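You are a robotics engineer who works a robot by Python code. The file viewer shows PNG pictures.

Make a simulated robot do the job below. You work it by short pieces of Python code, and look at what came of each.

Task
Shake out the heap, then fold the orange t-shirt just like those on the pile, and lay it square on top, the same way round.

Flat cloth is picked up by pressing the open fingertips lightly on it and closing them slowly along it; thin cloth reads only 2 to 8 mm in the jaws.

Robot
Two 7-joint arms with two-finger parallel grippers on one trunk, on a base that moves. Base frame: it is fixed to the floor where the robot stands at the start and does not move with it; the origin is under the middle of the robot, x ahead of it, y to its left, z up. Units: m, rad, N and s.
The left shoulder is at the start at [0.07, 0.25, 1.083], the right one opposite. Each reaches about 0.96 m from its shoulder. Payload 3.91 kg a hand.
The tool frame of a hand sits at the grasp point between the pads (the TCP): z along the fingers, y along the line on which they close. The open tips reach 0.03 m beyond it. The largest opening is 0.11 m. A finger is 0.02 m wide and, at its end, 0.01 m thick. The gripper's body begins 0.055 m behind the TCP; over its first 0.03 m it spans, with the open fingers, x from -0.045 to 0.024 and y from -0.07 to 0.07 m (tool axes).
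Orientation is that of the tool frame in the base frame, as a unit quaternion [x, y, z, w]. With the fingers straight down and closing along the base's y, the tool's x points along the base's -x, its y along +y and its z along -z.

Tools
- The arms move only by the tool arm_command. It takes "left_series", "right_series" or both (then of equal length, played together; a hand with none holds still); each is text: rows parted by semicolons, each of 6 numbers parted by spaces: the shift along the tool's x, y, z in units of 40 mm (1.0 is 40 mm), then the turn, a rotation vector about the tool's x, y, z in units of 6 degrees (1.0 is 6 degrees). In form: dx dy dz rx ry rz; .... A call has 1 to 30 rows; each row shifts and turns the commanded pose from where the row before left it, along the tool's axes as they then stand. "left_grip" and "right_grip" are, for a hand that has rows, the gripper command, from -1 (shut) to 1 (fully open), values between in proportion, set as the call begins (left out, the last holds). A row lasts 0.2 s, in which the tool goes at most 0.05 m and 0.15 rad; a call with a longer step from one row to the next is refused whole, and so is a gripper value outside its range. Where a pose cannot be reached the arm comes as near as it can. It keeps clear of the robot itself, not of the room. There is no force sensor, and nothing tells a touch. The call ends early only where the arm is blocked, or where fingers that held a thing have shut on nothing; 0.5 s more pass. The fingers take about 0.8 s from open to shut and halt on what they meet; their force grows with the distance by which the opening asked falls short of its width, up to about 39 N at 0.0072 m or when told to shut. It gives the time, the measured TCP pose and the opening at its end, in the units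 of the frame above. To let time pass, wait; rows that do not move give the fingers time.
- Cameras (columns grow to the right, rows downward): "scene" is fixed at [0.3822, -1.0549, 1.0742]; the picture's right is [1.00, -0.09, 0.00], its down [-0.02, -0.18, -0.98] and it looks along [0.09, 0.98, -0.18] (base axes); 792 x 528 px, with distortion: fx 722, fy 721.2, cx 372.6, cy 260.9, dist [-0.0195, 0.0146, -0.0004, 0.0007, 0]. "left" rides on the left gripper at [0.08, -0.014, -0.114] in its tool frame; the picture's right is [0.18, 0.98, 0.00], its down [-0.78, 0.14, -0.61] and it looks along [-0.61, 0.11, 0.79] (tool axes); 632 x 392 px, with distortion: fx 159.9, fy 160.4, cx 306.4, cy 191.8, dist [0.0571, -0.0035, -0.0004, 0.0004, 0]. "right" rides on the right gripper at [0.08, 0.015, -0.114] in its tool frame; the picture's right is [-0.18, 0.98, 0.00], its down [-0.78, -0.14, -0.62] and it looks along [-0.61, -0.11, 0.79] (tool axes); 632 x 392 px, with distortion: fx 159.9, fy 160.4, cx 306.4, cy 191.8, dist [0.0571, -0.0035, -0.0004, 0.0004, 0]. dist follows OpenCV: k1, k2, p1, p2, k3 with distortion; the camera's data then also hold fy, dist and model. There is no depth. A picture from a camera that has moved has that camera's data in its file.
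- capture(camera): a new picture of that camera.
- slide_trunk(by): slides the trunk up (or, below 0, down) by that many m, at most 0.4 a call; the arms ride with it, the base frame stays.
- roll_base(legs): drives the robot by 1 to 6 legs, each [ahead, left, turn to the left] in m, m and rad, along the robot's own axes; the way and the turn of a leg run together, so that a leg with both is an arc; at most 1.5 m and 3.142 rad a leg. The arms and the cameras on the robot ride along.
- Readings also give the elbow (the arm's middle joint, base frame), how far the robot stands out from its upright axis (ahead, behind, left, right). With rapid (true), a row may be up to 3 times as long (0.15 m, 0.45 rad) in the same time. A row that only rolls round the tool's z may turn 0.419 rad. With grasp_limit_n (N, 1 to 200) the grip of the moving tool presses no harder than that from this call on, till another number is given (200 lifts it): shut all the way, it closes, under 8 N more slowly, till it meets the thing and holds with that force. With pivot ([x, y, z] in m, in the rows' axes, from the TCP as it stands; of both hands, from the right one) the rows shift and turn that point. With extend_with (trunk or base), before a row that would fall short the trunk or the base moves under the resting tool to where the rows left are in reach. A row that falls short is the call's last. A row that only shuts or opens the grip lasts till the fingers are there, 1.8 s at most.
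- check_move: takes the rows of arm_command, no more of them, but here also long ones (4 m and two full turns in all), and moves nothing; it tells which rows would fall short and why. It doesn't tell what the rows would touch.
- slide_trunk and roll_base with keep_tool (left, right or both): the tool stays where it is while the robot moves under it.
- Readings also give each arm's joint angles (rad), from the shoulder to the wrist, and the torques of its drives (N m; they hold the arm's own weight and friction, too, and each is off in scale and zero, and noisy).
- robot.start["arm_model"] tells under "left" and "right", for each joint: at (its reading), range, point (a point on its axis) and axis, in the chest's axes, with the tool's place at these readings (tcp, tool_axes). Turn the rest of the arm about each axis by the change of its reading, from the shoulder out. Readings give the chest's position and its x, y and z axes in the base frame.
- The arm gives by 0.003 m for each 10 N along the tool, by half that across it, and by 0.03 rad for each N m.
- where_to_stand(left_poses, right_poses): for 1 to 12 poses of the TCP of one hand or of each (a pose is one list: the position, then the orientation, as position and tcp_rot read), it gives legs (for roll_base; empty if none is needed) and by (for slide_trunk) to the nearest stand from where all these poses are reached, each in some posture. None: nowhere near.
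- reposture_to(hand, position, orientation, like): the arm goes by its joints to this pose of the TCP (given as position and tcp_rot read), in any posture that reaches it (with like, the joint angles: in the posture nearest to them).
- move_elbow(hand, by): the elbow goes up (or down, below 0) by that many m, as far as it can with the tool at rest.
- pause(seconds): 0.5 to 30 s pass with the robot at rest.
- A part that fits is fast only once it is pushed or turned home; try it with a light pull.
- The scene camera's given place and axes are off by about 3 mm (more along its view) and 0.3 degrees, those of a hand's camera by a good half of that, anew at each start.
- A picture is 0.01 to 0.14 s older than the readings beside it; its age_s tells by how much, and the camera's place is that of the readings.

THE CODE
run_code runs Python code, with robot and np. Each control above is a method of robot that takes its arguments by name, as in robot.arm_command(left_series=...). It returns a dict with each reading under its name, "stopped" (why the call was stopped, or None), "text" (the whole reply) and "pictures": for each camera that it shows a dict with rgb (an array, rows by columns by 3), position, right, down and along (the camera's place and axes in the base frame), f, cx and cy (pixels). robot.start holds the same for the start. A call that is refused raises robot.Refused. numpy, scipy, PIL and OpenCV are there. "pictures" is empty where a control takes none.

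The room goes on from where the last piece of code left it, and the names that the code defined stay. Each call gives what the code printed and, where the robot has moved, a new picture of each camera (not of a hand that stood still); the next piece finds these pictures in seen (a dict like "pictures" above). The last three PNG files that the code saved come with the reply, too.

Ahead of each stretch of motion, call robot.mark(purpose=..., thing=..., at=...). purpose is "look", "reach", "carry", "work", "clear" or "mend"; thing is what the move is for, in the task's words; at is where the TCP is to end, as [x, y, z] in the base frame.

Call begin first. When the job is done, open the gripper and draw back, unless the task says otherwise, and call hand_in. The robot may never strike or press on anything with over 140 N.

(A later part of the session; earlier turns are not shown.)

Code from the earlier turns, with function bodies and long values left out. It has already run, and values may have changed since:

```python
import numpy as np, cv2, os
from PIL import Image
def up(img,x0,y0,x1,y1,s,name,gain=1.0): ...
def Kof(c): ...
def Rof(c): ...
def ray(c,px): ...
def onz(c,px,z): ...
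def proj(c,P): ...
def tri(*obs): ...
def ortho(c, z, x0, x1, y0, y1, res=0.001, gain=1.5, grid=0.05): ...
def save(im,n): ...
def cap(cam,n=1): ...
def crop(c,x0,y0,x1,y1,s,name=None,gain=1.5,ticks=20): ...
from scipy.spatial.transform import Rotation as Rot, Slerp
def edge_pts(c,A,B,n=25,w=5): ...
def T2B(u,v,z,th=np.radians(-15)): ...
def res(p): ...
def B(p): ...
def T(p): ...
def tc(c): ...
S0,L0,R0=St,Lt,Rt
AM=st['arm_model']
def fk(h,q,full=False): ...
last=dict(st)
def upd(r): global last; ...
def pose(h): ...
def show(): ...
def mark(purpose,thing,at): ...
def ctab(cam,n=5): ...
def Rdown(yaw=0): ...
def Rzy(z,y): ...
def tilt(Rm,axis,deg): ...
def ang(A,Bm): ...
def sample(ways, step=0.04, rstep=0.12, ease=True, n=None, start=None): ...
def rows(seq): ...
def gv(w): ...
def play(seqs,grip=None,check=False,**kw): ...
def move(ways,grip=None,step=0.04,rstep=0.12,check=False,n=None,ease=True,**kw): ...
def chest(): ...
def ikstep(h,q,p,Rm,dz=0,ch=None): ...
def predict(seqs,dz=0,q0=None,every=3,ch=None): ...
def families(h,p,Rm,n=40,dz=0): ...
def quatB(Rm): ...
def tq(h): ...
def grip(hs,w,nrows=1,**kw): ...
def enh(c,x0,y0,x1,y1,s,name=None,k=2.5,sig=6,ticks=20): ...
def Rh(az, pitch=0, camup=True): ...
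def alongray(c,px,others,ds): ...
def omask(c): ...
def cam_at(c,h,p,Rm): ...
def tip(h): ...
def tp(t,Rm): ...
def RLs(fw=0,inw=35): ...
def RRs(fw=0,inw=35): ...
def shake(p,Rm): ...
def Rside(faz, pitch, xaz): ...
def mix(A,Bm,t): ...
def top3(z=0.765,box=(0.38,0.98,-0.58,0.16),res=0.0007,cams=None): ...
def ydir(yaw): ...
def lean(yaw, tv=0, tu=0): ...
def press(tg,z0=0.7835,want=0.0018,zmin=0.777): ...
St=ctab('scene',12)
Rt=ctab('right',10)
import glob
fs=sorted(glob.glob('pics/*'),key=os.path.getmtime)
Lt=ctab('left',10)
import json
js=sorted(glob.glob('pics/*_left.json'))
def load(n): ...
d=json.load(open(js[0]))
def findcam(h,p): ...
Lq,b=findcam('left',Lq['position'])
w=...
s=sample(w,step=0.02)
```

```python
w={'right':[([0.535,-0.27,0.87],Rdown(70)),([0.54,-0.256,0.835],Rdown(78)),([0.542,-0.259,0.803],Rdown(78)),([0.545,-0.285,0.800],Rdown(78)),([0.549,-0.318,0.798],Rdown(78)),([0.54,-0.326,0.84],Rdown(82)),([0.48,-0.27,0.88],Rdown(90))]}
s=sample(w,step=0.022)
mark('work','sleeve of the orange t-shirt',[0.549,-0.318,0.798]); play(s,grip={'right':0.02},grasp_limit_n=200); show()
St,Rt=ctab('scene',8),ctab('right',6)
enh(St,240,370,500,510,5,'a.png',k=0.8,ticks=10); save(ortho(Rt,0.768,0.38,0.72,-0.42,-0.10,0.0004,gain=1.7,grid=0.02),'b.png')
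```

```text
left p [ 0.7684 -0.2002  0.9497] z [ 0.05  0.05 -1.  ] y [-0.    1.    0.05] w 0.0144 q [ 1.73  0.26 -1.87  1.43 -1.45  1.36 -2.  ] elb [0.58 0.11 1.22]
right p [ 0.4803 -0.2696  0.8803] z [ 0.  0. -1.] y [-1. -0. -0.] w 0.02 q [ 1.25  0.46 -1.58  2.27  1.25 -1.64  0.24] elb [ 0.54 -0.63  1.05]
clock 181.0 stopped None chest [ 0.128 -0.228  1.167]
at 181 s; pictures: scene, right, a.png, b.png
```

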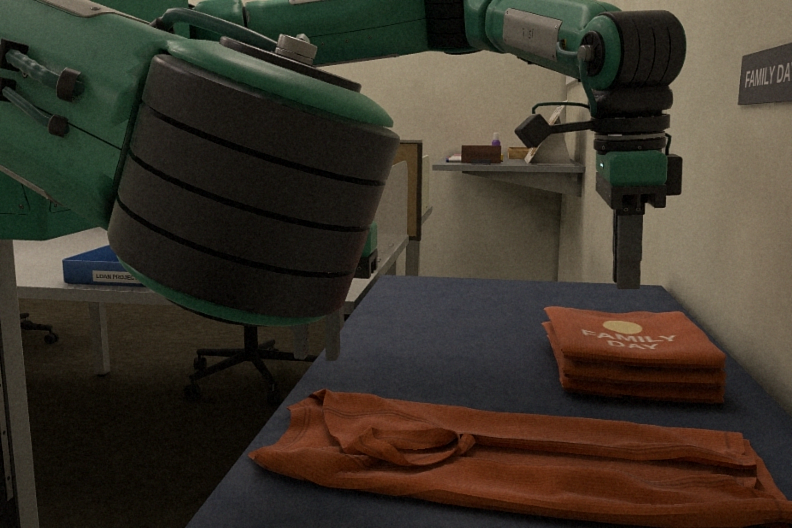

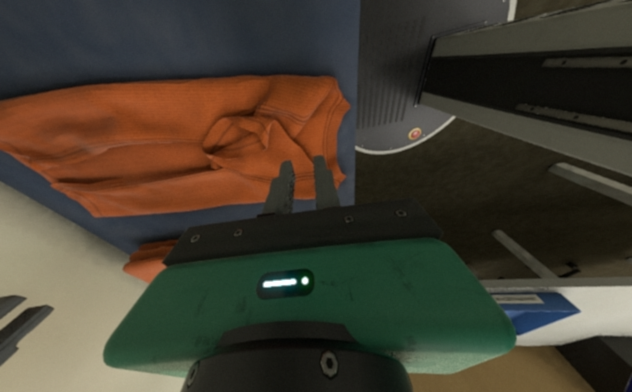

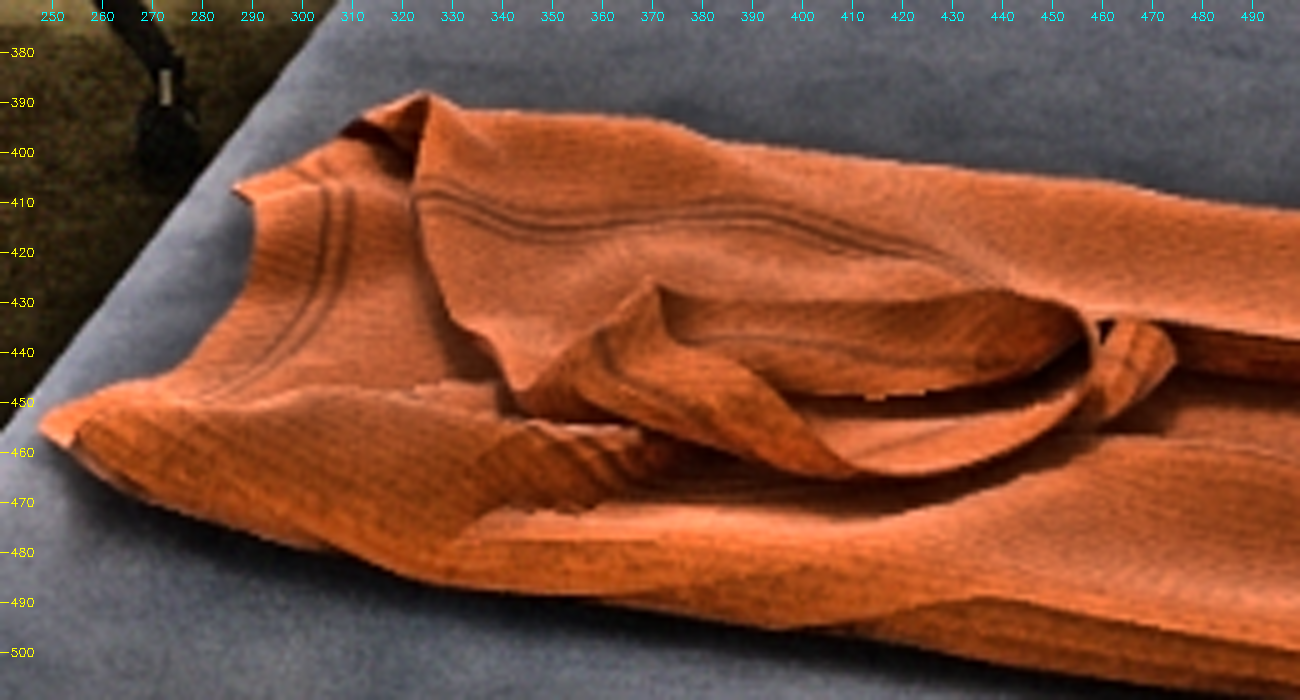

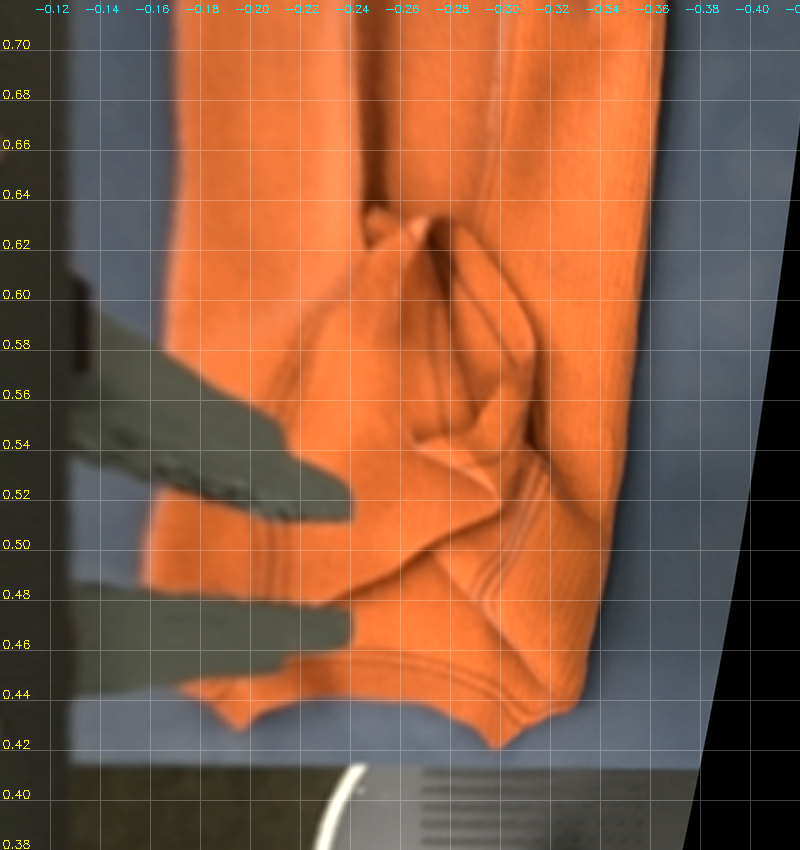

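```python
def chat(u,v,z,hd): return (np.array([u,v,z]),Rot.from_euler('z',hd,degrees=True).as_matrix())
def sol(h,p,Rm,ch,seed):
    q=np.array(seed,float)
    for k in range(4): q,e,er=ikstep(h,q,np.array(p),Rm,0,ch)
    rg=np.array(AM[h]['range']); el=ch[1]@fk(h,q,True)[2][3]+ch[0]
    return q,e,er,min((q-rg[:,0]).min(),(rg[:,1]-q).min()),el
def flipw(q): 
    q=np.array(q,float); q[4]+=np.pi*(-1 if q[4]>0 else 1); q[5]*=-1; q[6]+=np.pi*(-1 if q[6]>0 else 1); return q
qL=np.array(last['left_joint angles']); qR=np.array(last['right_joint angles'])
def trace(h,seq,q,label):
    print(h,label)
    prev=None
    for nm,(p,Rm),ch in seq:
        if prev is not None:
            for t in np.linspace(0,1,7)[1:-1]:
                c=(prev[2][0]*(1-t)+ch[0]*t,mix(prev[2][1],ch[1],t)); q,_,_=ikstep(h,q,prev[0]*(1-t)+p*t,mix(prev[1],Rm,t),0,c)
        q,e,er,m,el=sol(h,p,Rm,ch,q); prev=(p,Rm,ch)
        print('  %-8s'%nm,q.round(2),'margin %.2f'%m,'elb',el.round(2),('ERR %.3f %.2f'%(e,er) if e>.002 or er>.02 else ''))
c0=chat(0.06,-0.25,1.167,0); c1=chat(0.17,-0.03,1.167,35)
for lab,xl,xr in (('cams +v',90,90),('cams out',90,-90)):
  for h,x,v,faz,uf in (('left',xl,-0.18,-25,0.745),('right',xr,-0.315,0,0.88)):
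    if h=='left' and lab=='cams out': continue
    seq=[('hem',tp([0.81,v-0.02,0.758],Rside(0,90,x)),c0),('fold',tp([0.405,v,0.78],Rside(0,50,x)),c0),
         ('edge',tp([0.40,v,0.765],Rside(faz,20,x+faz)),c0),
         ('hang',tp([0.56,v,1.07],tilt(Rside(0,80,x),[1,0,0],faz*0.8)),c0),
         ('hang2',tp([uf,-0.10,1.07],tilt(Rside(90,90,x+90),[0,1,0],faz*0.8)),c1),
         ('lay',tp([uf,0.125,0.83],Rside(-90-faz,50,x+90-faz)),c1)]
    q0=np.array([1.5,0.4,-1.7,1.3,-1.4,1.3,2.0]) if h=='left' else np.array([1.2,0.4,-1.4,1.3,1.2,-1.5,2.6 if x>0 else -0.5])
    trace(h,seq,q0,lab+' same branch'); trace(h,seq,flipw(q0),lab+' flipped')
```

```text
left cams +v same branch
  hem      [ 1.38  0.05 -1.81  0.7  -1.51  1.27  2.23] margin 0.45 elb [0.52 0.   1.09] 
  fold     [ 0.67  0.54 -1.38  2.41 -2.84  1.86  2.98] margin 0.02 elb [0.35 0.19 0.89] ERR 0.043 0.23
  edge     [ 1.12  0.71 -1.79  2.48 -2.84  1.35  2.98] margin 0.02 elb [0.41 0.25 1.03] ERR 0.104 0.55
  hang     [ 1.1   0.41 -0.68  2.09 -1.81  1.99  2.95] margin 0.02 elb [0.46 0.15 1.01] 
  hang2    [ 0.7  -0.38 -0.78  1.7  -2.84  1.79  2.98] margin 0.02 elb [0.38 0.22 0.9 ] ERR 0.189 0.66
  lay      [ 0.57 -0.38 -0.11  1.13 -2.55  1.67  2.98] margin 0.02 elb [0.35 0.22 0.87] ERR 0.088 0.39
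left cams +v flipped
  hem      [ 1.38  0.05 -1.81  0.7   1.64 -1.27 -0.91] margin 0.45 elb [0.52 0.   1.09] 
  fold     [ 1.21  0.32 -2.15  2.41  0.27 -1.86  0.65] margin 0.11 elb [0.48 0.11 1.02] 
  edge     [ 1.11  0.4  -2.55  2.3  -0.71 -1.77  0.47] margin 0.02 elb [0.45 0.15 0.99] 
  hang     [ 1.95  0.72 -1.72  2.09  1.78 -1.15 -0.18] margin 0.43 elb [0.42 0.25 1.28] 
  hang2    [ 1.9  -0.38 -1.57  1.34  1.58 -1.28  1.15] margin 0.02 elb [0.46 0.28 1.29] ERR 0.044 0.09
  lay      [ 1.23  0.11 -1.54  1.34  1.66 -0.9   0.9 ] margin 0.52 elb [0.37 0.45 1.04] 
right cams +v same branch
  hem      [ 1.23  0.14 -1.39  0.78  1.24 -1.42  2.2 ] margin 0.54 elb [ 0.5  -0.54  1.04] 
  fold     [ 0.44  0.49 -1.47  2.4  -0.22 -1.88  2.98] margin 0.02 elb [ 0.28 -0.67  0.84] 
  edge     [ 0.05  0.52 -1.42  2.21 -1.08 -1.51  2.98] margin 0.02 elb [ 0.15 -0.68  0.81] 
  hang     [ 0.42 -0.38 -0.31  2.13 -0.43 -1.99  1.64] margin 0.02 elb [ 0.29 -0.34  0.84] ERR 0.115 0.46
  hang2    [ 1.48 -0.32  1.14  1.71 -1.54 -1.99 -0.75] margin 0.02 elb [0.62 0.12 1.14] 
  lay      [ 0.96 -0.36  0.55  0.9  -1.32 -1.96  0.26] margin 0.04 elb [0.55 0.1  0.96] 
right cams +v flipped
  hem      [ 1.23  0.14 -1.39  0.78 -1.9   1.42 -0.94] margin 0.54 elb [ 0.5  -0.54  1.04] 
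  fold     [ 1.24  0.29 -2.18  2.4  -2.84  1.84  0.7 ] margin 0.02 elb [ 0.49 -0.6   1.03] 
  edge     [ 1.39 -0.11 -2.55  2.23 -2.84  1.99  1.15] margin 0.02 elb [ 0.51 -0.44  1.08] ERR 0.041 0.17
  hang     [ 2.1   0.5  -1.84  2.   -1.32  1.36 -0.14] margin 0.52 elb [ 0.44 -0.67  1.35] 
  hang2    [ 2.08  1.22 -1.9   1.71 -1.38  1.7  -2.05] margin 0.31 elb [ 0.69 -0.42  1.24] 
  lay      [ 1.54  0.26 -2.11  0.9  -1.48  1.79 -1.93] margin 0.22 elb [ 0.74 -0.04  1.15] 
right cams out same branch
  hem      [ 1.23  0.14 -1.39  0.78  1.25 -1.42 -0.94] margin 0.54 elb [ 0.5  -0.54  1.04] 
  fold     [ 0.83  0.47 -1.82  2.4   0.02 -1.92  0.23] margin 0.09 elb [ 0.39 -0.66  0.92] 
  edge     [ 0.67  0.43 -2.05  2.21 -0.76 -1.99  0.2 ] margin 0.02 elb [ 0.35 -0.65  0.87] 
  hang     [ 1.45  0.44 -1.1   2.    1.45 -1.99 -0.1 ] margin 0.02 elb [ 0.5  -0.65  1.13] 
  hang2    [ 1.36  1.18 -0.98  1.71  1.55 -1.98 -2.03] margin 0.03 elb [ 0.71 -0.4   1.14] 
  lay      [ 1.36  0.31 -1.66  0.9   1.26 -1.99 -1.95] margin 0.02 elb [ 0.74 -0.06  1.09] 
right cams out flipped
  hem      [ 1.23  0.14 -1.39  0.78 -1.9   1.42  2.2 ] margin 0.54 elb [ 0.5  -0.54  1.04] 
  fold     [ 0.67  0.54 -1.38  2.41 -2.84  1.86  2.98] margin 0.02 elb [ 0.35 -0.69  0.89] ERR 0.043 0.23
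  edge     [ 0.9   0.56 -1.53  2.43 -2.84  1.8   2.98] margin 0.02 elb [ 0.4  -0.69  0.95] ERR 0.117 0.62
  hang     [ 1.43  0.44 -1.08  1.98 -1.7   1.99  2.98] margin 0.02 elb [ 0.49 -0.65  1.13] ERR 0.009 0.03
  hang2    [ 1.34  1.17 -0.96  1.71 -1.6   1.98  1.11] margin 0.02 elb [ 0.71 -0.4   1.14] 
  lay      [ 1.36  0.31 -1.66  0.9  -1.88  1.99  1.19] margin 0.02 elb [ 0.74 -0.06  1.09]
at 181 s; pictures: none, as the robot has not moved
```

```python
mark('work','orange t-shirt',[0.404,-0.244,0.782])
move({'right':[([0.468,-0.25,0.82],Rdown(90)),([0.467,-0.247,0.79],Rdown(90))]},grip={'right':0.0},step=0.03)
press({'right':(np.array([0.467,-0.247]),Rdown(90))},z0=0.7815,want=0.001)
Rt=ctab('right',4); crop(Rt,200,60,400,220,5,'a.png',1.6)
print(pose('right')[0])
```

```text
right aim 0.7815 dev 0.0016 [16.5 -1.5  7.   3.4  0.1 -0.2 -0.2]
[ 0.46779844 -0.24733892  0.7831    ]
at 184 s; pictures: scene, right, a.png
```

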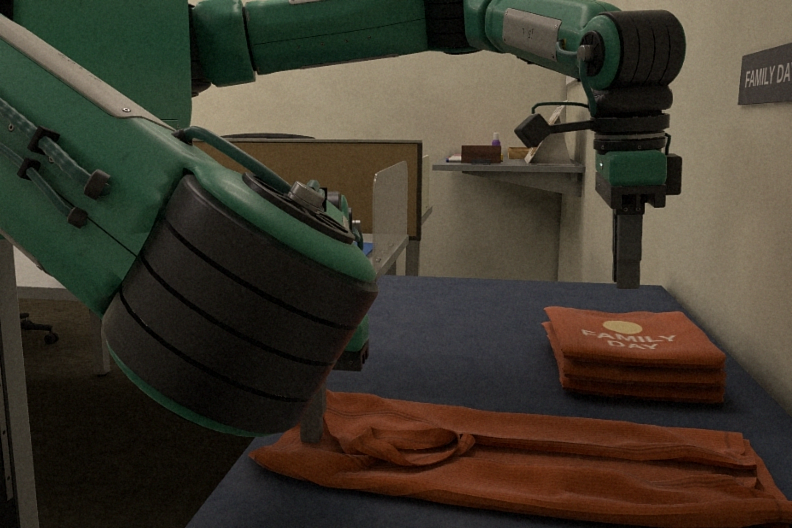

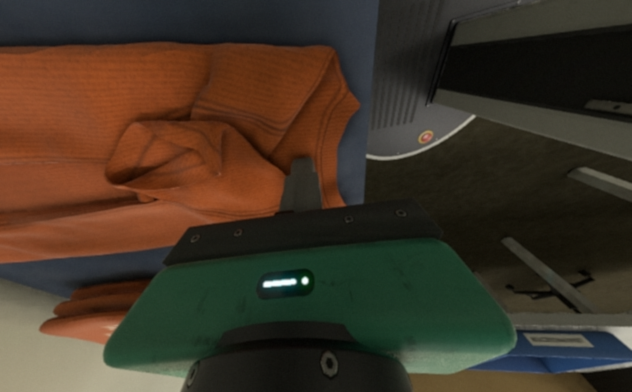

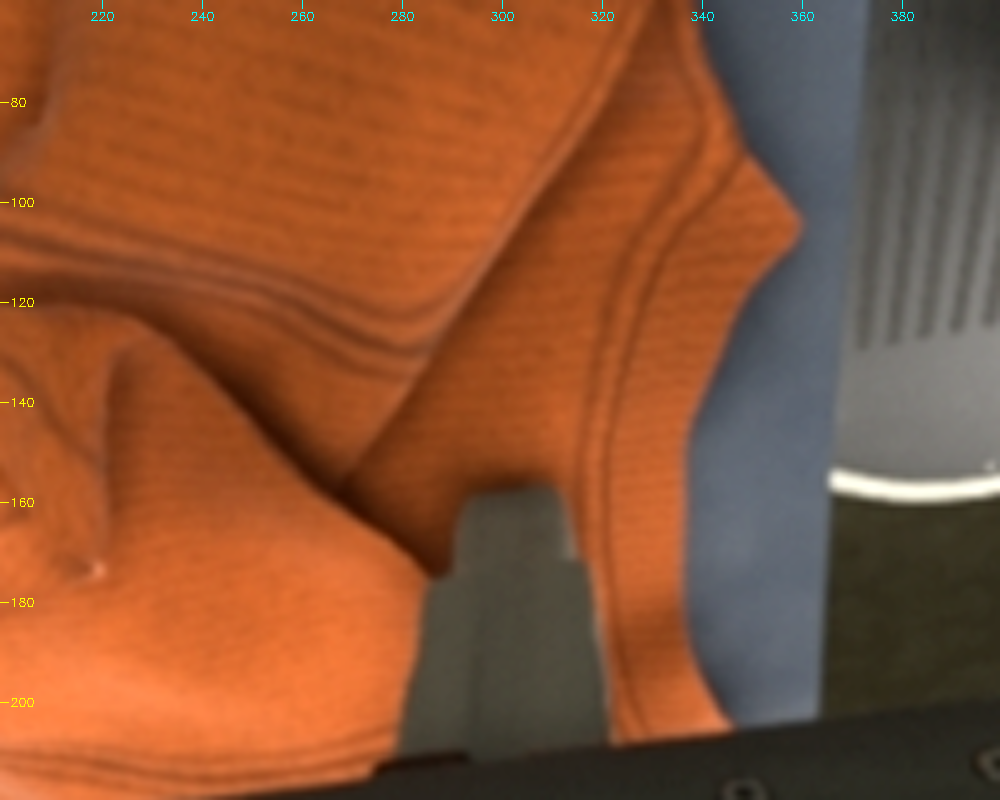

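```python
p,Rm=pose('right')
w={'right':[(p+[-0.063,0.003,0],Rm)]}
r=move(w,check=True,step=0.012)
if 'every row' in r['text']:
    move(w,step=0.012); print(pose('right')[0],tq('right'))
    p,Rm=pose('right')
    mark('reach','hem of the orange t-shirt',[0.72,-0.36,0.90])
    move({'right':[(p+[0,0,0.04],Rm),([0.50,-0.30,0.90],Rm)]},grip={'right':0.0}); show()
    St,Rt,Lt=ctab('scene',6),ctab('right',5),ctab('left',5); top3(0.764,(0.34,0.92,-0.45,0.0),0.0006)
```

```text
7 rows; every row is in reach
[ 0.40537031 -0.24398353  0.7827    ] [13.5 -1.2  6.   4.6  0.3  0.1 -0.1]
left p [ 0.7684 -0.2001  0.9497] z [ 0.05  0.05 -1.  ] y [-0.    1.    0.05] w 0.0144 q [ 1.73  0.26 -1.87  1.43 -1.45  1.36 -2.  ] elb [0.58 0.11 1.22]
right p [ 0.4987 -0.3003  0.8977] z [-0.  0. -1.] y [-1.  0.  0.] w 0.0 q [ 1.26  0.55 -1.52  2.29  1.3  -1.66  0.15] elb [ 0.53 -0.67  1.06]
clock 187.8 stopped None chest [ 0.128 -0.228  1.167]
at 188 s; pictures: scene, right, a.png, b.png, c.png
```

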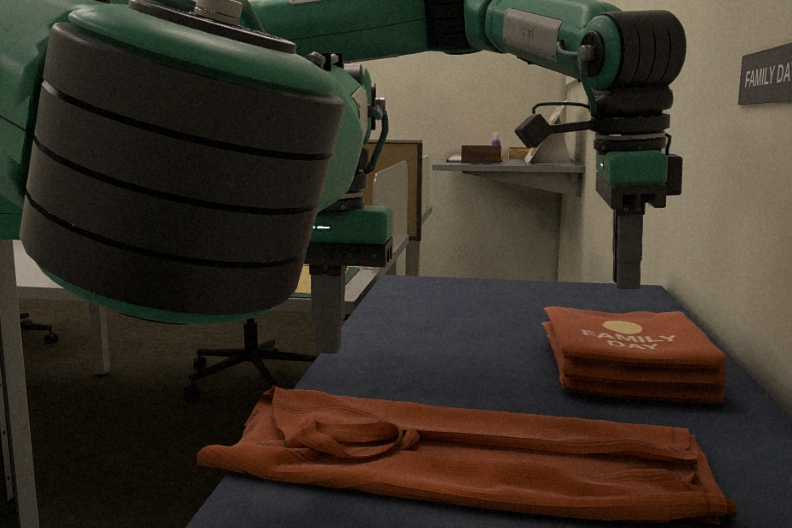

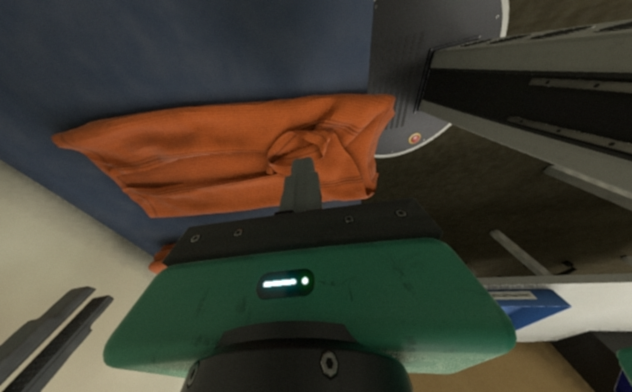

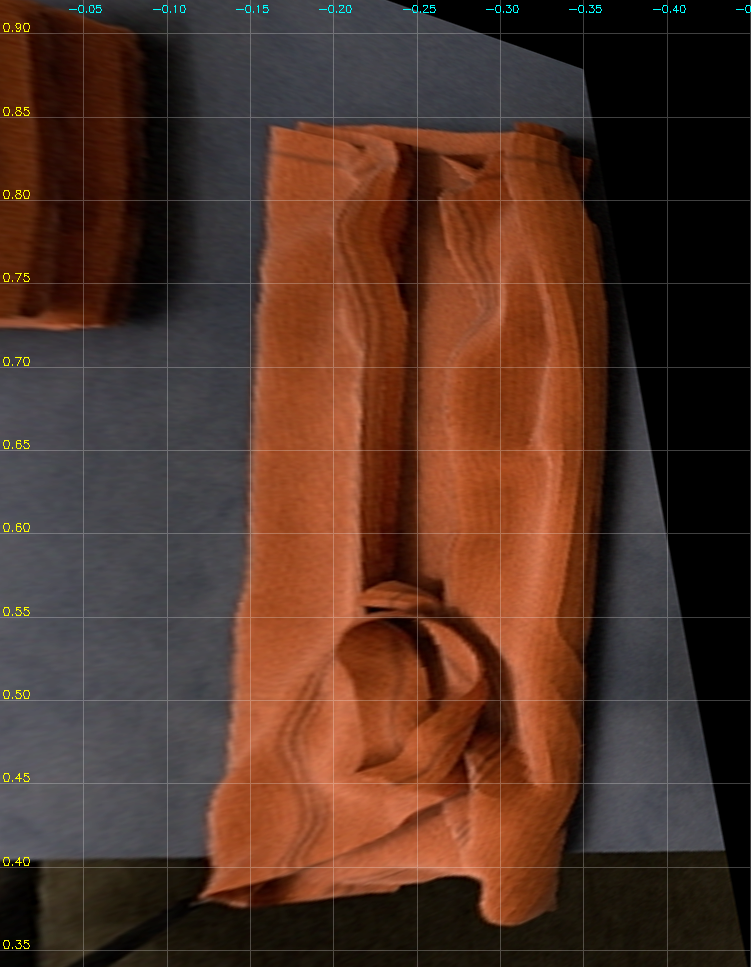

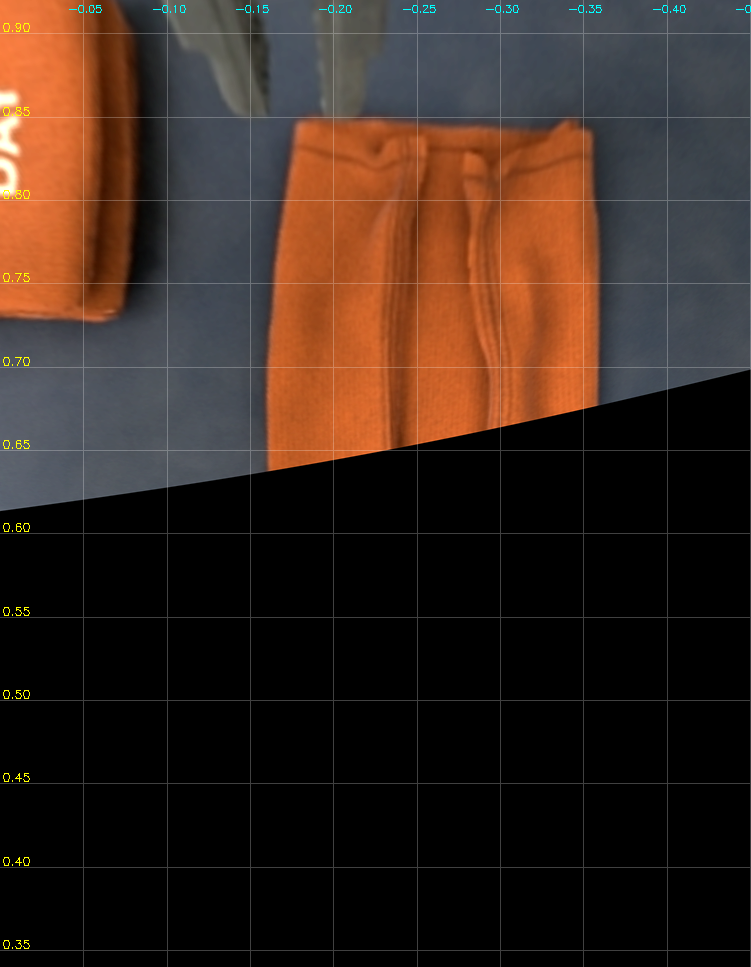

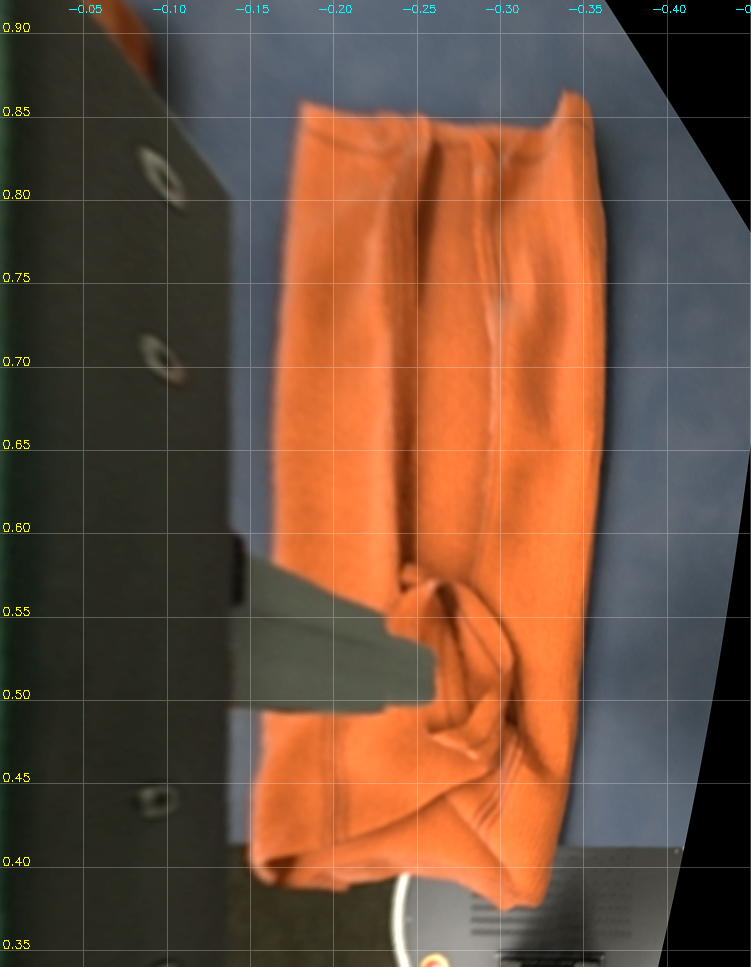

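```python
RLh=tilt(Rside(0,90,90),[0,1,0],5); RRh=tilt(Rside(0,90,-90),[0,1,0],5); print(RLh[:,2],RLh[:,0],RRh[:,0])
pL=np.array([0.825,-0.19,0.89])
qb_,e,er,m,el=sol('left',pL,RLh,chest(),[1.6,0.15,-1.85,1.0,1.64,-1.27,-0.91]); print(qb_.round(2),e,m,el)
qa=np.array(last['left_joint angles']); c,C=chest()
for t in np.linspace(0,1,7):
    P,Ro,pts=fk('left',qa*(1-t)+qb_*t,True); print((C@P+c).round(2),(C@Ro)[:,2].round(2),(C@pts[3]+c).round(2))
```

```text
[-0.08715574  0.         -0.9961947 ] [ 6.09993324e-17  1.00000000e+00 -5.33675007e-18] [ 6.09993324e-17 -1.00000000e+00 -5.33675007e-18]
[ 1.57  0.16 -1.84  1.04  1.77 -1.4  -0.72] 2.0366699150212186e-12 0.5636313958878953 [0.5919467  0.0715013  1.16095621]
[ 0.77 -0.2   0.95] [ 0.06  0.05 -1.  ] [0.58 0.11 1.22]
[ 0.75 -0.31  0.98] [-0.1  -0.56 -0.82] [0.58 0.1  1.21]
[ 0.81 -0.38  1.04] [ 0.11 -0.9  -0.42] [0.59 0.1  1.2 ]
[ 0.91 -0.36  1.07] [ 0.55 -0.81 -0.22] [0.59 0.09 1.19]
[ 0.97 -0.28  1.02] [ 0.79 -0.43 -0.43] [0.59 0.08 1.18]
[ 0.93 -0.21  0.93] [ 0.55 -0.1  -0.83] [0.59 0.08 1.17]
[ 0.83 -0.19  0.89] [-0.09  0.   -1.  ] [0.59 0.07 1.16]
at 188 s; pictures: none, as the robot has not moved
```

```python
for pL in ([0.70,-0.16,0.92],[0.68,-0.10,0.92]):
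    qb_,e,er,m,el=sol('left',pL,RLh,chest(),[1.6,0.3,-1.85,1.5,1.64,-1.27,-0.91]); print(qb_.round(2),e,m,el)
    for t in np.linspace(0,1,9):
        P,Ro,pts=fk('left',qa*(1-t)+qb_*t,True); Pw=C@P+c; Rw=C@Ro
        ext=[Pw+Rw@np.array(a) for a in([0,0,.03],[.107,0,-.114],[0,.08,-.07],[0,-.08,-.07],[-.045,0,-.07])]
        print(Pw.round(2),'max u',round(max(e[0] for e in ext),3),'min u',round(min(e[0] for e in ext),3),'min z',round(min(e[2] for e in ext),3))
```

```text
[ 1.68  0.41 -1.87  1.63  1.74 -1.35 -0.39] 1.3713754375422274e-15 0.6619843284876641 [0.56722232 0.16626055 1.20215183]
[ 0.77 -0.2   0.95] max u 0.808 min u 0.653 min z 0.925
[ 0.73 -0.28  0.97] max u 0.779 min u 0.643 min z 0.94
[ 0.72 -0.34  1.01] max u 0.794 min u 0.67 min z 0.995
[ 0.76 -0.37  1.06] max u 0.831 min u 0.672 min z 1.045
[ 0.81 -0.35  1.08] max u 0.849 min u 0.717 min z 1.056
[ 0.85 -0.31  1.05] max u 0.869 min u 0.774 min z 1.02
[ 0.85 -0.25  1.  ] max u 0.867 min u 0.773 min z 0.977
[ 0.79 -0.2   0.94] max u 0.835 min u 0.698 min z 0.913
[ 0.7  -0.16  0.92] max u 0.786 min u 0.626 min z 0.89
[ 1.7   0.56 -1.89  1.76  1.71 -1.34 -0.42] 1.2542326652481565e-15 0.668028531519359 [0.54052583 0.22214308 1.20545257]
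[ 0.77 -0.2   0.95] max u 0.808 min u 0.653 min z 0.925
[ 0.73 -0.27  0.97] max u 0.778 min u 0.642 min z 0.939
[ 0.72 -0.32  1.01] max u 0.792 min u 0.668 min z 0.994
[ 0.75 -0.34  1.06] max u 0.827 min u 0.668 min z 1.044
[ 0.8  -0.32  1.08] max u 0.843 min u 0.711 min z 1.054
[ 0.84 -0.27  1.05] max u 0.861 min u 0.765 min z 1.02
[ 0.84 -0.21  0.99] max u 0.855 min u 0.761 min z 0.976
[ 0.78 -0.15  0.94] max u 0.82 min u 0.682 min z 0.913
[ 0.68 -0.1   0.92] max u 0.766 min u 0.606 min z 0.89
at 188 s; pictures: none, as the robot has not moved
```

```python
pL=np.array([0.70,-0.16,0.92]); qb_,e,er,m,el=sol('left',pL,RLh,chest(),[1.6,0.3,-1.85,1.5,1.64,-1.27,-0.91])
mark('reach','hem of the orange t-shirt',[0.83,-0.196,0.79])
r=upd(robot.reposture_to(hand='left',position=[float(x) for x in B(pL)],orientation=quatB(RLh),like=[float(x) for x in qb_])); show()
tl=np.array([0.834,-0.196]); tr_=np.array([0.829,-0.337])
def tz(xy,z,Rm): return tp([xy[0],xy[1],z],Rm)
w={'left':[tz(tl-[0.03,-0.005],0.84,RLh),tz(tl,0.79,RLh),tz(tl,0.768,RLh)],'right':[tz(tr_-[0.05,0.005],0.84,RRh),tz(tr_,0.79,RRh),tz(tr_,0.768,RRh)]}
s=sample(w,step=0.04); r=play(s,check=True)
if 'every row' in r['text']:
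    play(s,grip={'left':0.042,'right':0.042}); show(); print(tq('left'),tq('right'))
    Rt,Lt,St=ctab('right',4),ctab('left',4),ctab('scene',4)
    crop(Lt,200,60,420,220,5,'a.png',1.8); crop(Rt,200,60,420,220,5,'b.png',1.8)
```

```text
left p [ 0.7007 -0.1605  0.9194] z [-0.09  0.   -1.  ] y [ 1.    0.   -0.09] w 0.0144 q [ 1.65  0.42 -1.82  1.64  1.7  -1.38 -0.38] elb [0.56 0.17 1.19]
right p [ 0.4989 -0.3004  0.8976] z [-0.  0. -1.] y [-1.  0.  0.] w 0.0 q [ 1.27  0.55 -1.53  2.29  1.3  -1.65  0.15] elb [ 0.53 -0.67  1.07]
clock 193.1 stopped None chest [ 0.128 -0.228  1.168]
11 rows; every row is in reach
left p [ 0.8366 -0.1955  0.7983] z [-0.09 -0.   -1.  ] y [ 1.    0.   -0.09] w 0.0425 q [ 1.4   0.1  -1.8   0.88  1.66 -1.33 -0.8 ] elb [0.59 0.04 1.1 ]
right p [ 0.8314 -0.3376  0.7986] z [-0.09  0.   -1.  ] y [-1.   -0.    0.09] w 0.0416 q [ 1.26  0.3  -1.48  1.05  1.37 -1.47 -0.82] elb [ 0.56 -0.57  1.05]
clock 195.8 stopped None chest [ 0.129 -0.228  1.17 ]
[41.4 -1.8 10.  -0.6 -0.2 -0.1  0. ] [26.3  0.1  7.8  2.3 -0.  -0.1 -0.2]
at 196 s; pictures: scene, right, left, a.png, b.png
```

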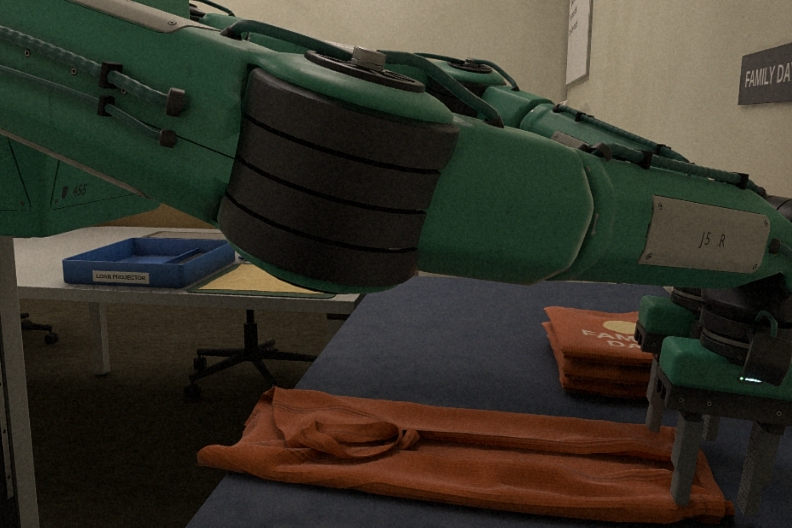

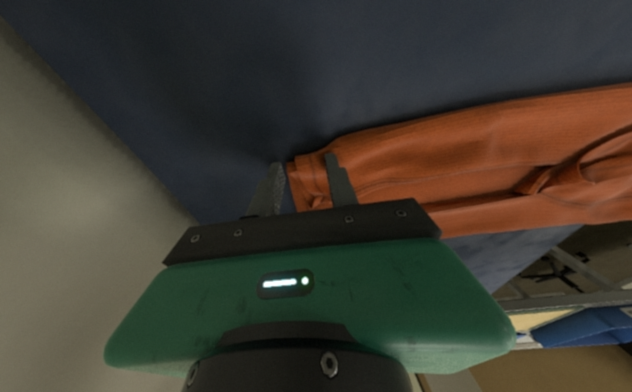

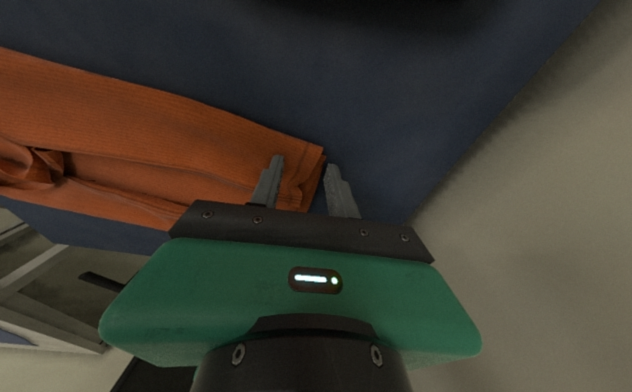

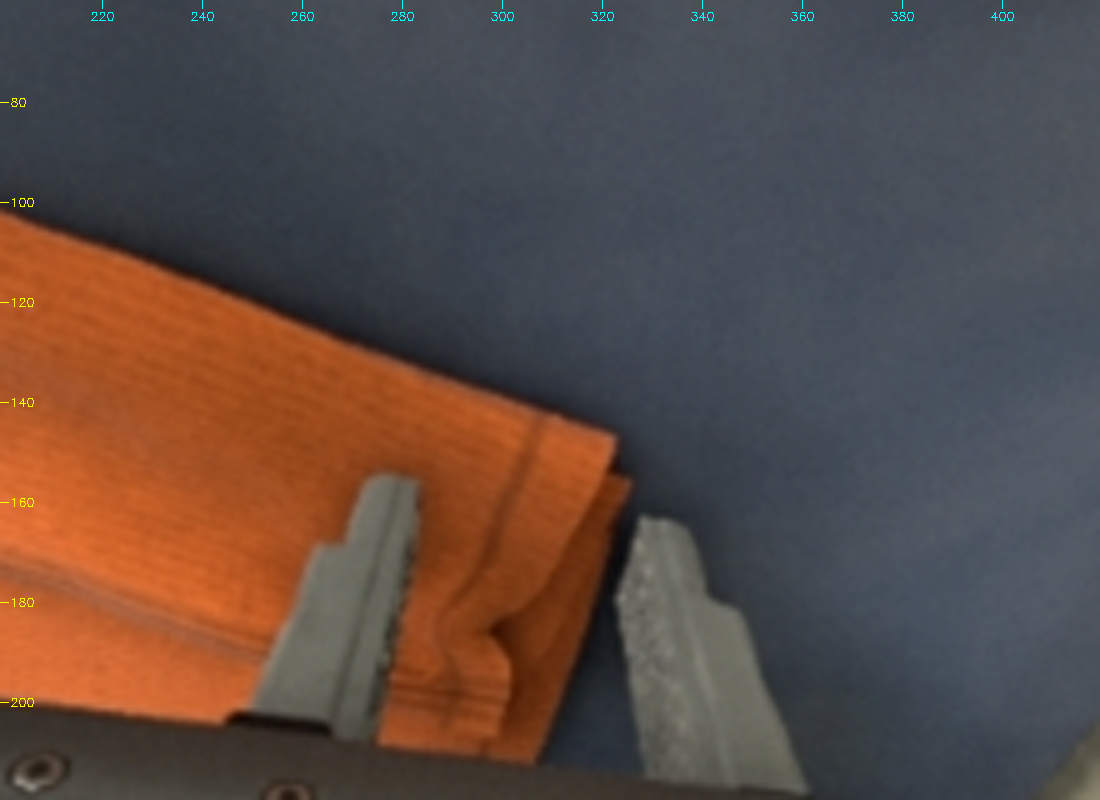

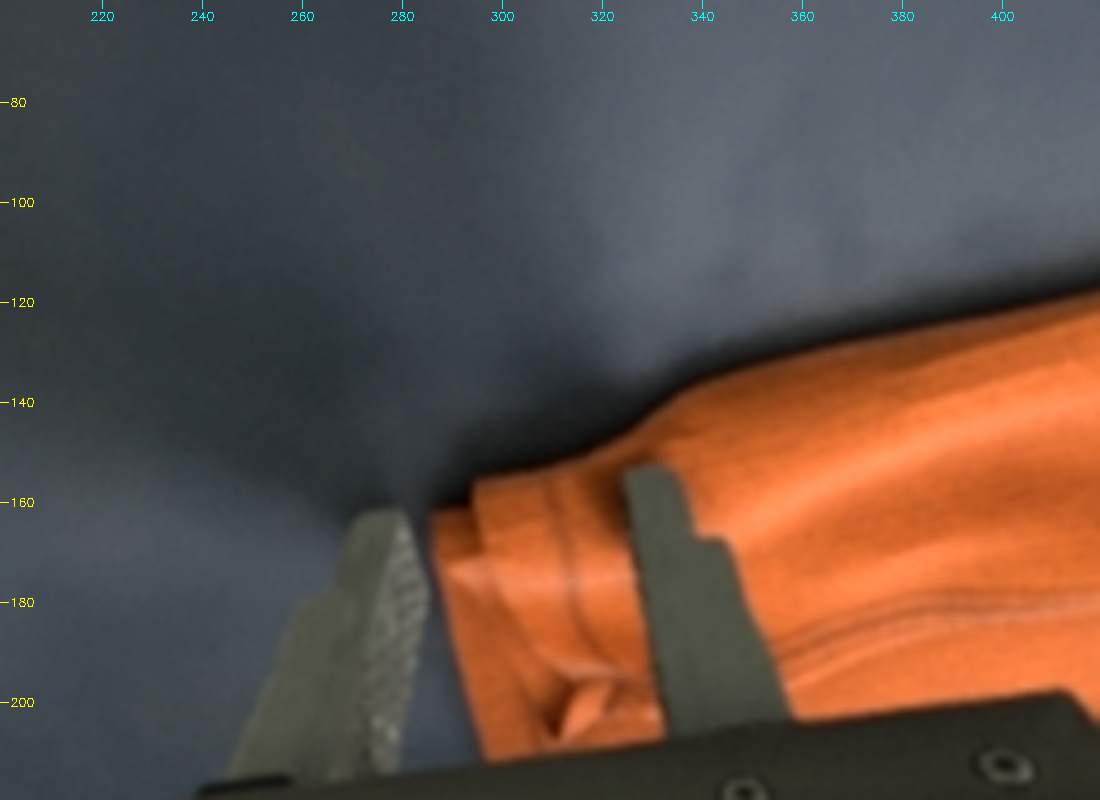

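```python
grip(['left','right'],0.047)
press({'left':(np.array([0.836,-0.195]),RLh),'right':(np.array([0.831,-0.332]),RRh)},z0=0.7845,want=0.0014)
pl,Rl=pose('left'); pr,Rr=pose('right')
r=move({'left':[(pl+[-0.018,0,0],Rl)],'right':[(pr+[-0.018,0,0],Rr)]},grip={'left':0,'right':0},n=11,ease=False,grasp_limit_n=7); show()
grip(['left','right'],0)
Rt,Lt,St=ctab('right',4),ctab('left',4),ctab('scene',4)
crop(Lt,200,60,420,220,5,'a.png',1.8); crop(Rt,200,60,420,220,5,'b.png',1.8)
```

```text
grip [('left', 0.0473), ('right', 0.0466)] None 196.4
left aim 0.7845 dev 0.0007 [40.6 -1.2  9.2 -0.8 -0.4 -0.2  0.1]
right aim 0.7845 dev 0.0005 [25.5 -0.2  7.8  2.   0.1 -0.2 -0.1]
left aim 0.782 dev 0.003 [35.8 -0.8  8.4 -0.8 -0.4 -0.1 -0. ]
right aim 0.782 dev 0.0029 [23.1 -1.1  6.2  1.  -0.1 -0.  -0.3]
left p [ 0.8182 -0.1945  0.7856] z [-0.09 -0.   -1.  ] y [ 1.   -0.   -0.09] w 0.0113 q [ 1.41  0.13 -1.84  0.97  1.66 -1.29 -0.74] elb [0.59 0.06 1.1 ]
right p [ 0.8133 -0.3312  0.7861] z [-0.09  0.   -1.  ] y [-1.    0.01  0.09] w 0.0119 q [ 1.25  0.31 -1.51  1.11  1.38 -1.46 -0.77] elb [ 0.56 -0.58  1.05]
clock 200.8 stopped None chest [ 0.128 -0.228  1.168]
grip [('left', 0.0113), ('right', 0.009)] None 201.2
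at 201 s; pictures: scene, right, left, a.png, b.png
```

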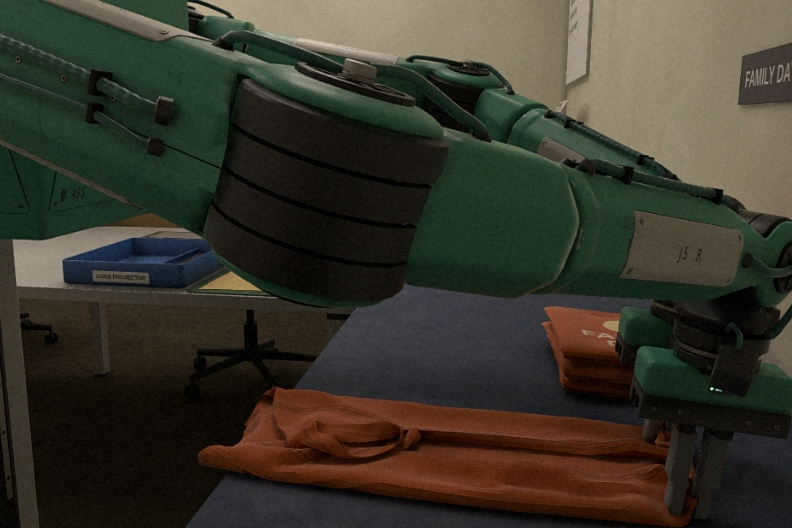

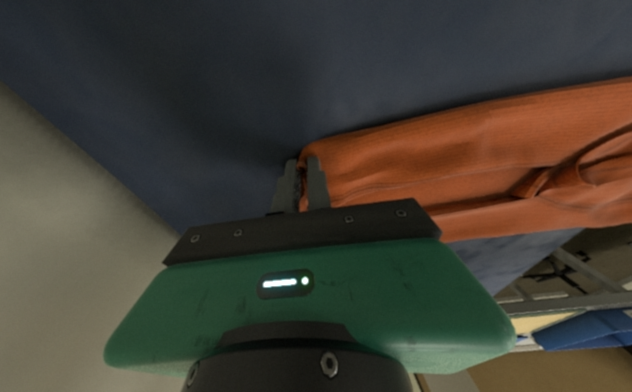

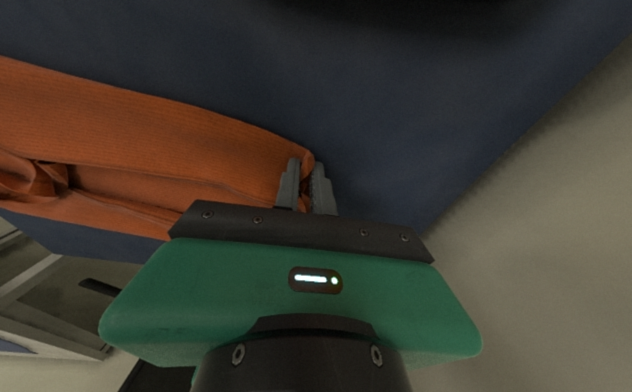

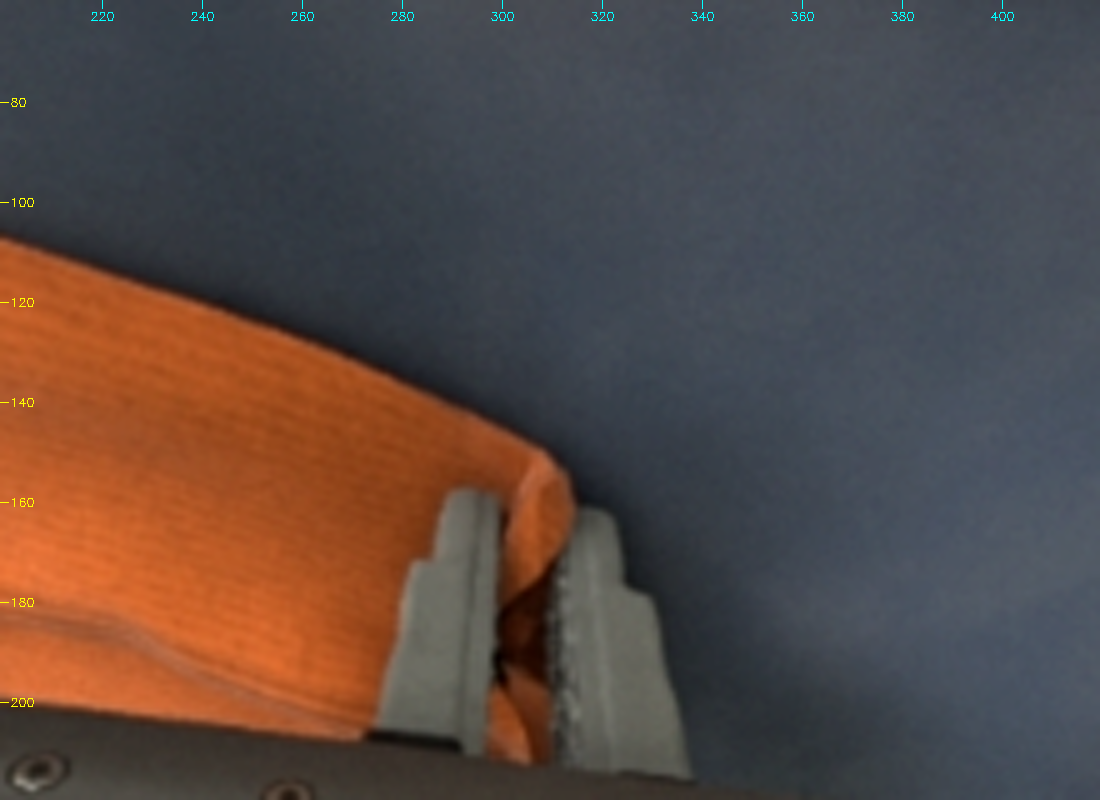

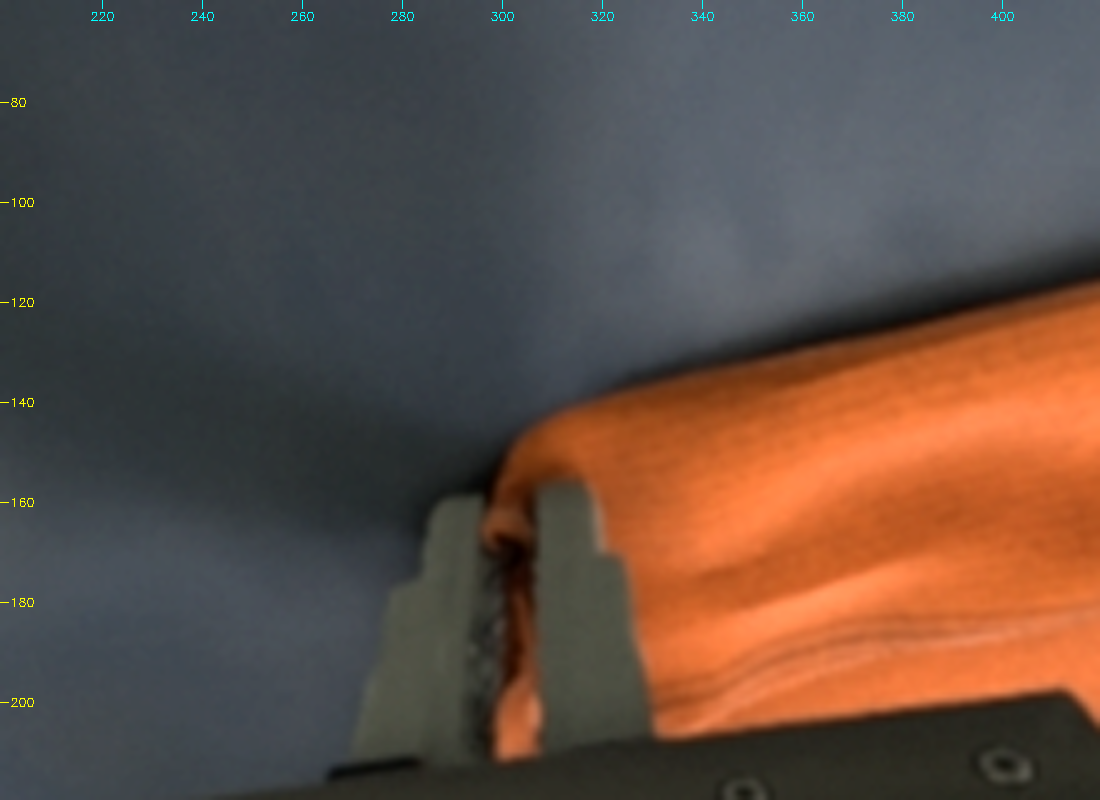

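```python
show()
```

```text
left p [ 0.8185 -0.1948  0.7856] z [-0.09 -0.   -1.  ] y [ 1.   -0.   -0.09] w 0.0113 q [ 1.41  0.13 -1.84  0.96  1.66 -1.29 -0.74] elb [0.59 0.06 1.1 ]
right p [ 0.8132 -0.3308  0.7861] z [-0.09  0.   -1.  ] y [-1.    0.01  0.09] w 0.009 q [ 1.25  0.31 -1.51  1.1   1.38 -1.46 -0.77] elb [ 0.56 -0.58  1.05]
clock 201.2 stopped None chest [ 0.127 -0.228  1.167]
at 201 s; pictures: none, as the robot has not moved
```

```python
St=ctab('scene');Lt=ctab('left');Rt=ctab('right')
crop(St,330,150,792,450,2.2,'a.png',1.3)
crop(Lt,0,0,632,392,1.8,'b.png',1.5)
crop(Rt,0,0,632,392,1.8,'c.png',1.5)
print(last.keys())
```

```text
dict_keys(['stopped', 'text', 'clock', 'left_position', 'left_tcp_rot', 'left_grip_width', 'left_joint angles', 'left_joint torques', 'left_elbow', 'right_position', 'right_tcp_rot', 'right_grip_width', 'right_joint angles', 'right_joint torques', 'right_elbow', 'trunk travel left (down, up)', 'robot x, y, heading', 'stands out', 'chest position', 'chest axes', 'pictures', 'arm_model', "left joints allow a turn about the tool's z of", "right joints allow a turn about the tool's z of"])
at 201 s; pictures: a.png, b.png, c.png
```

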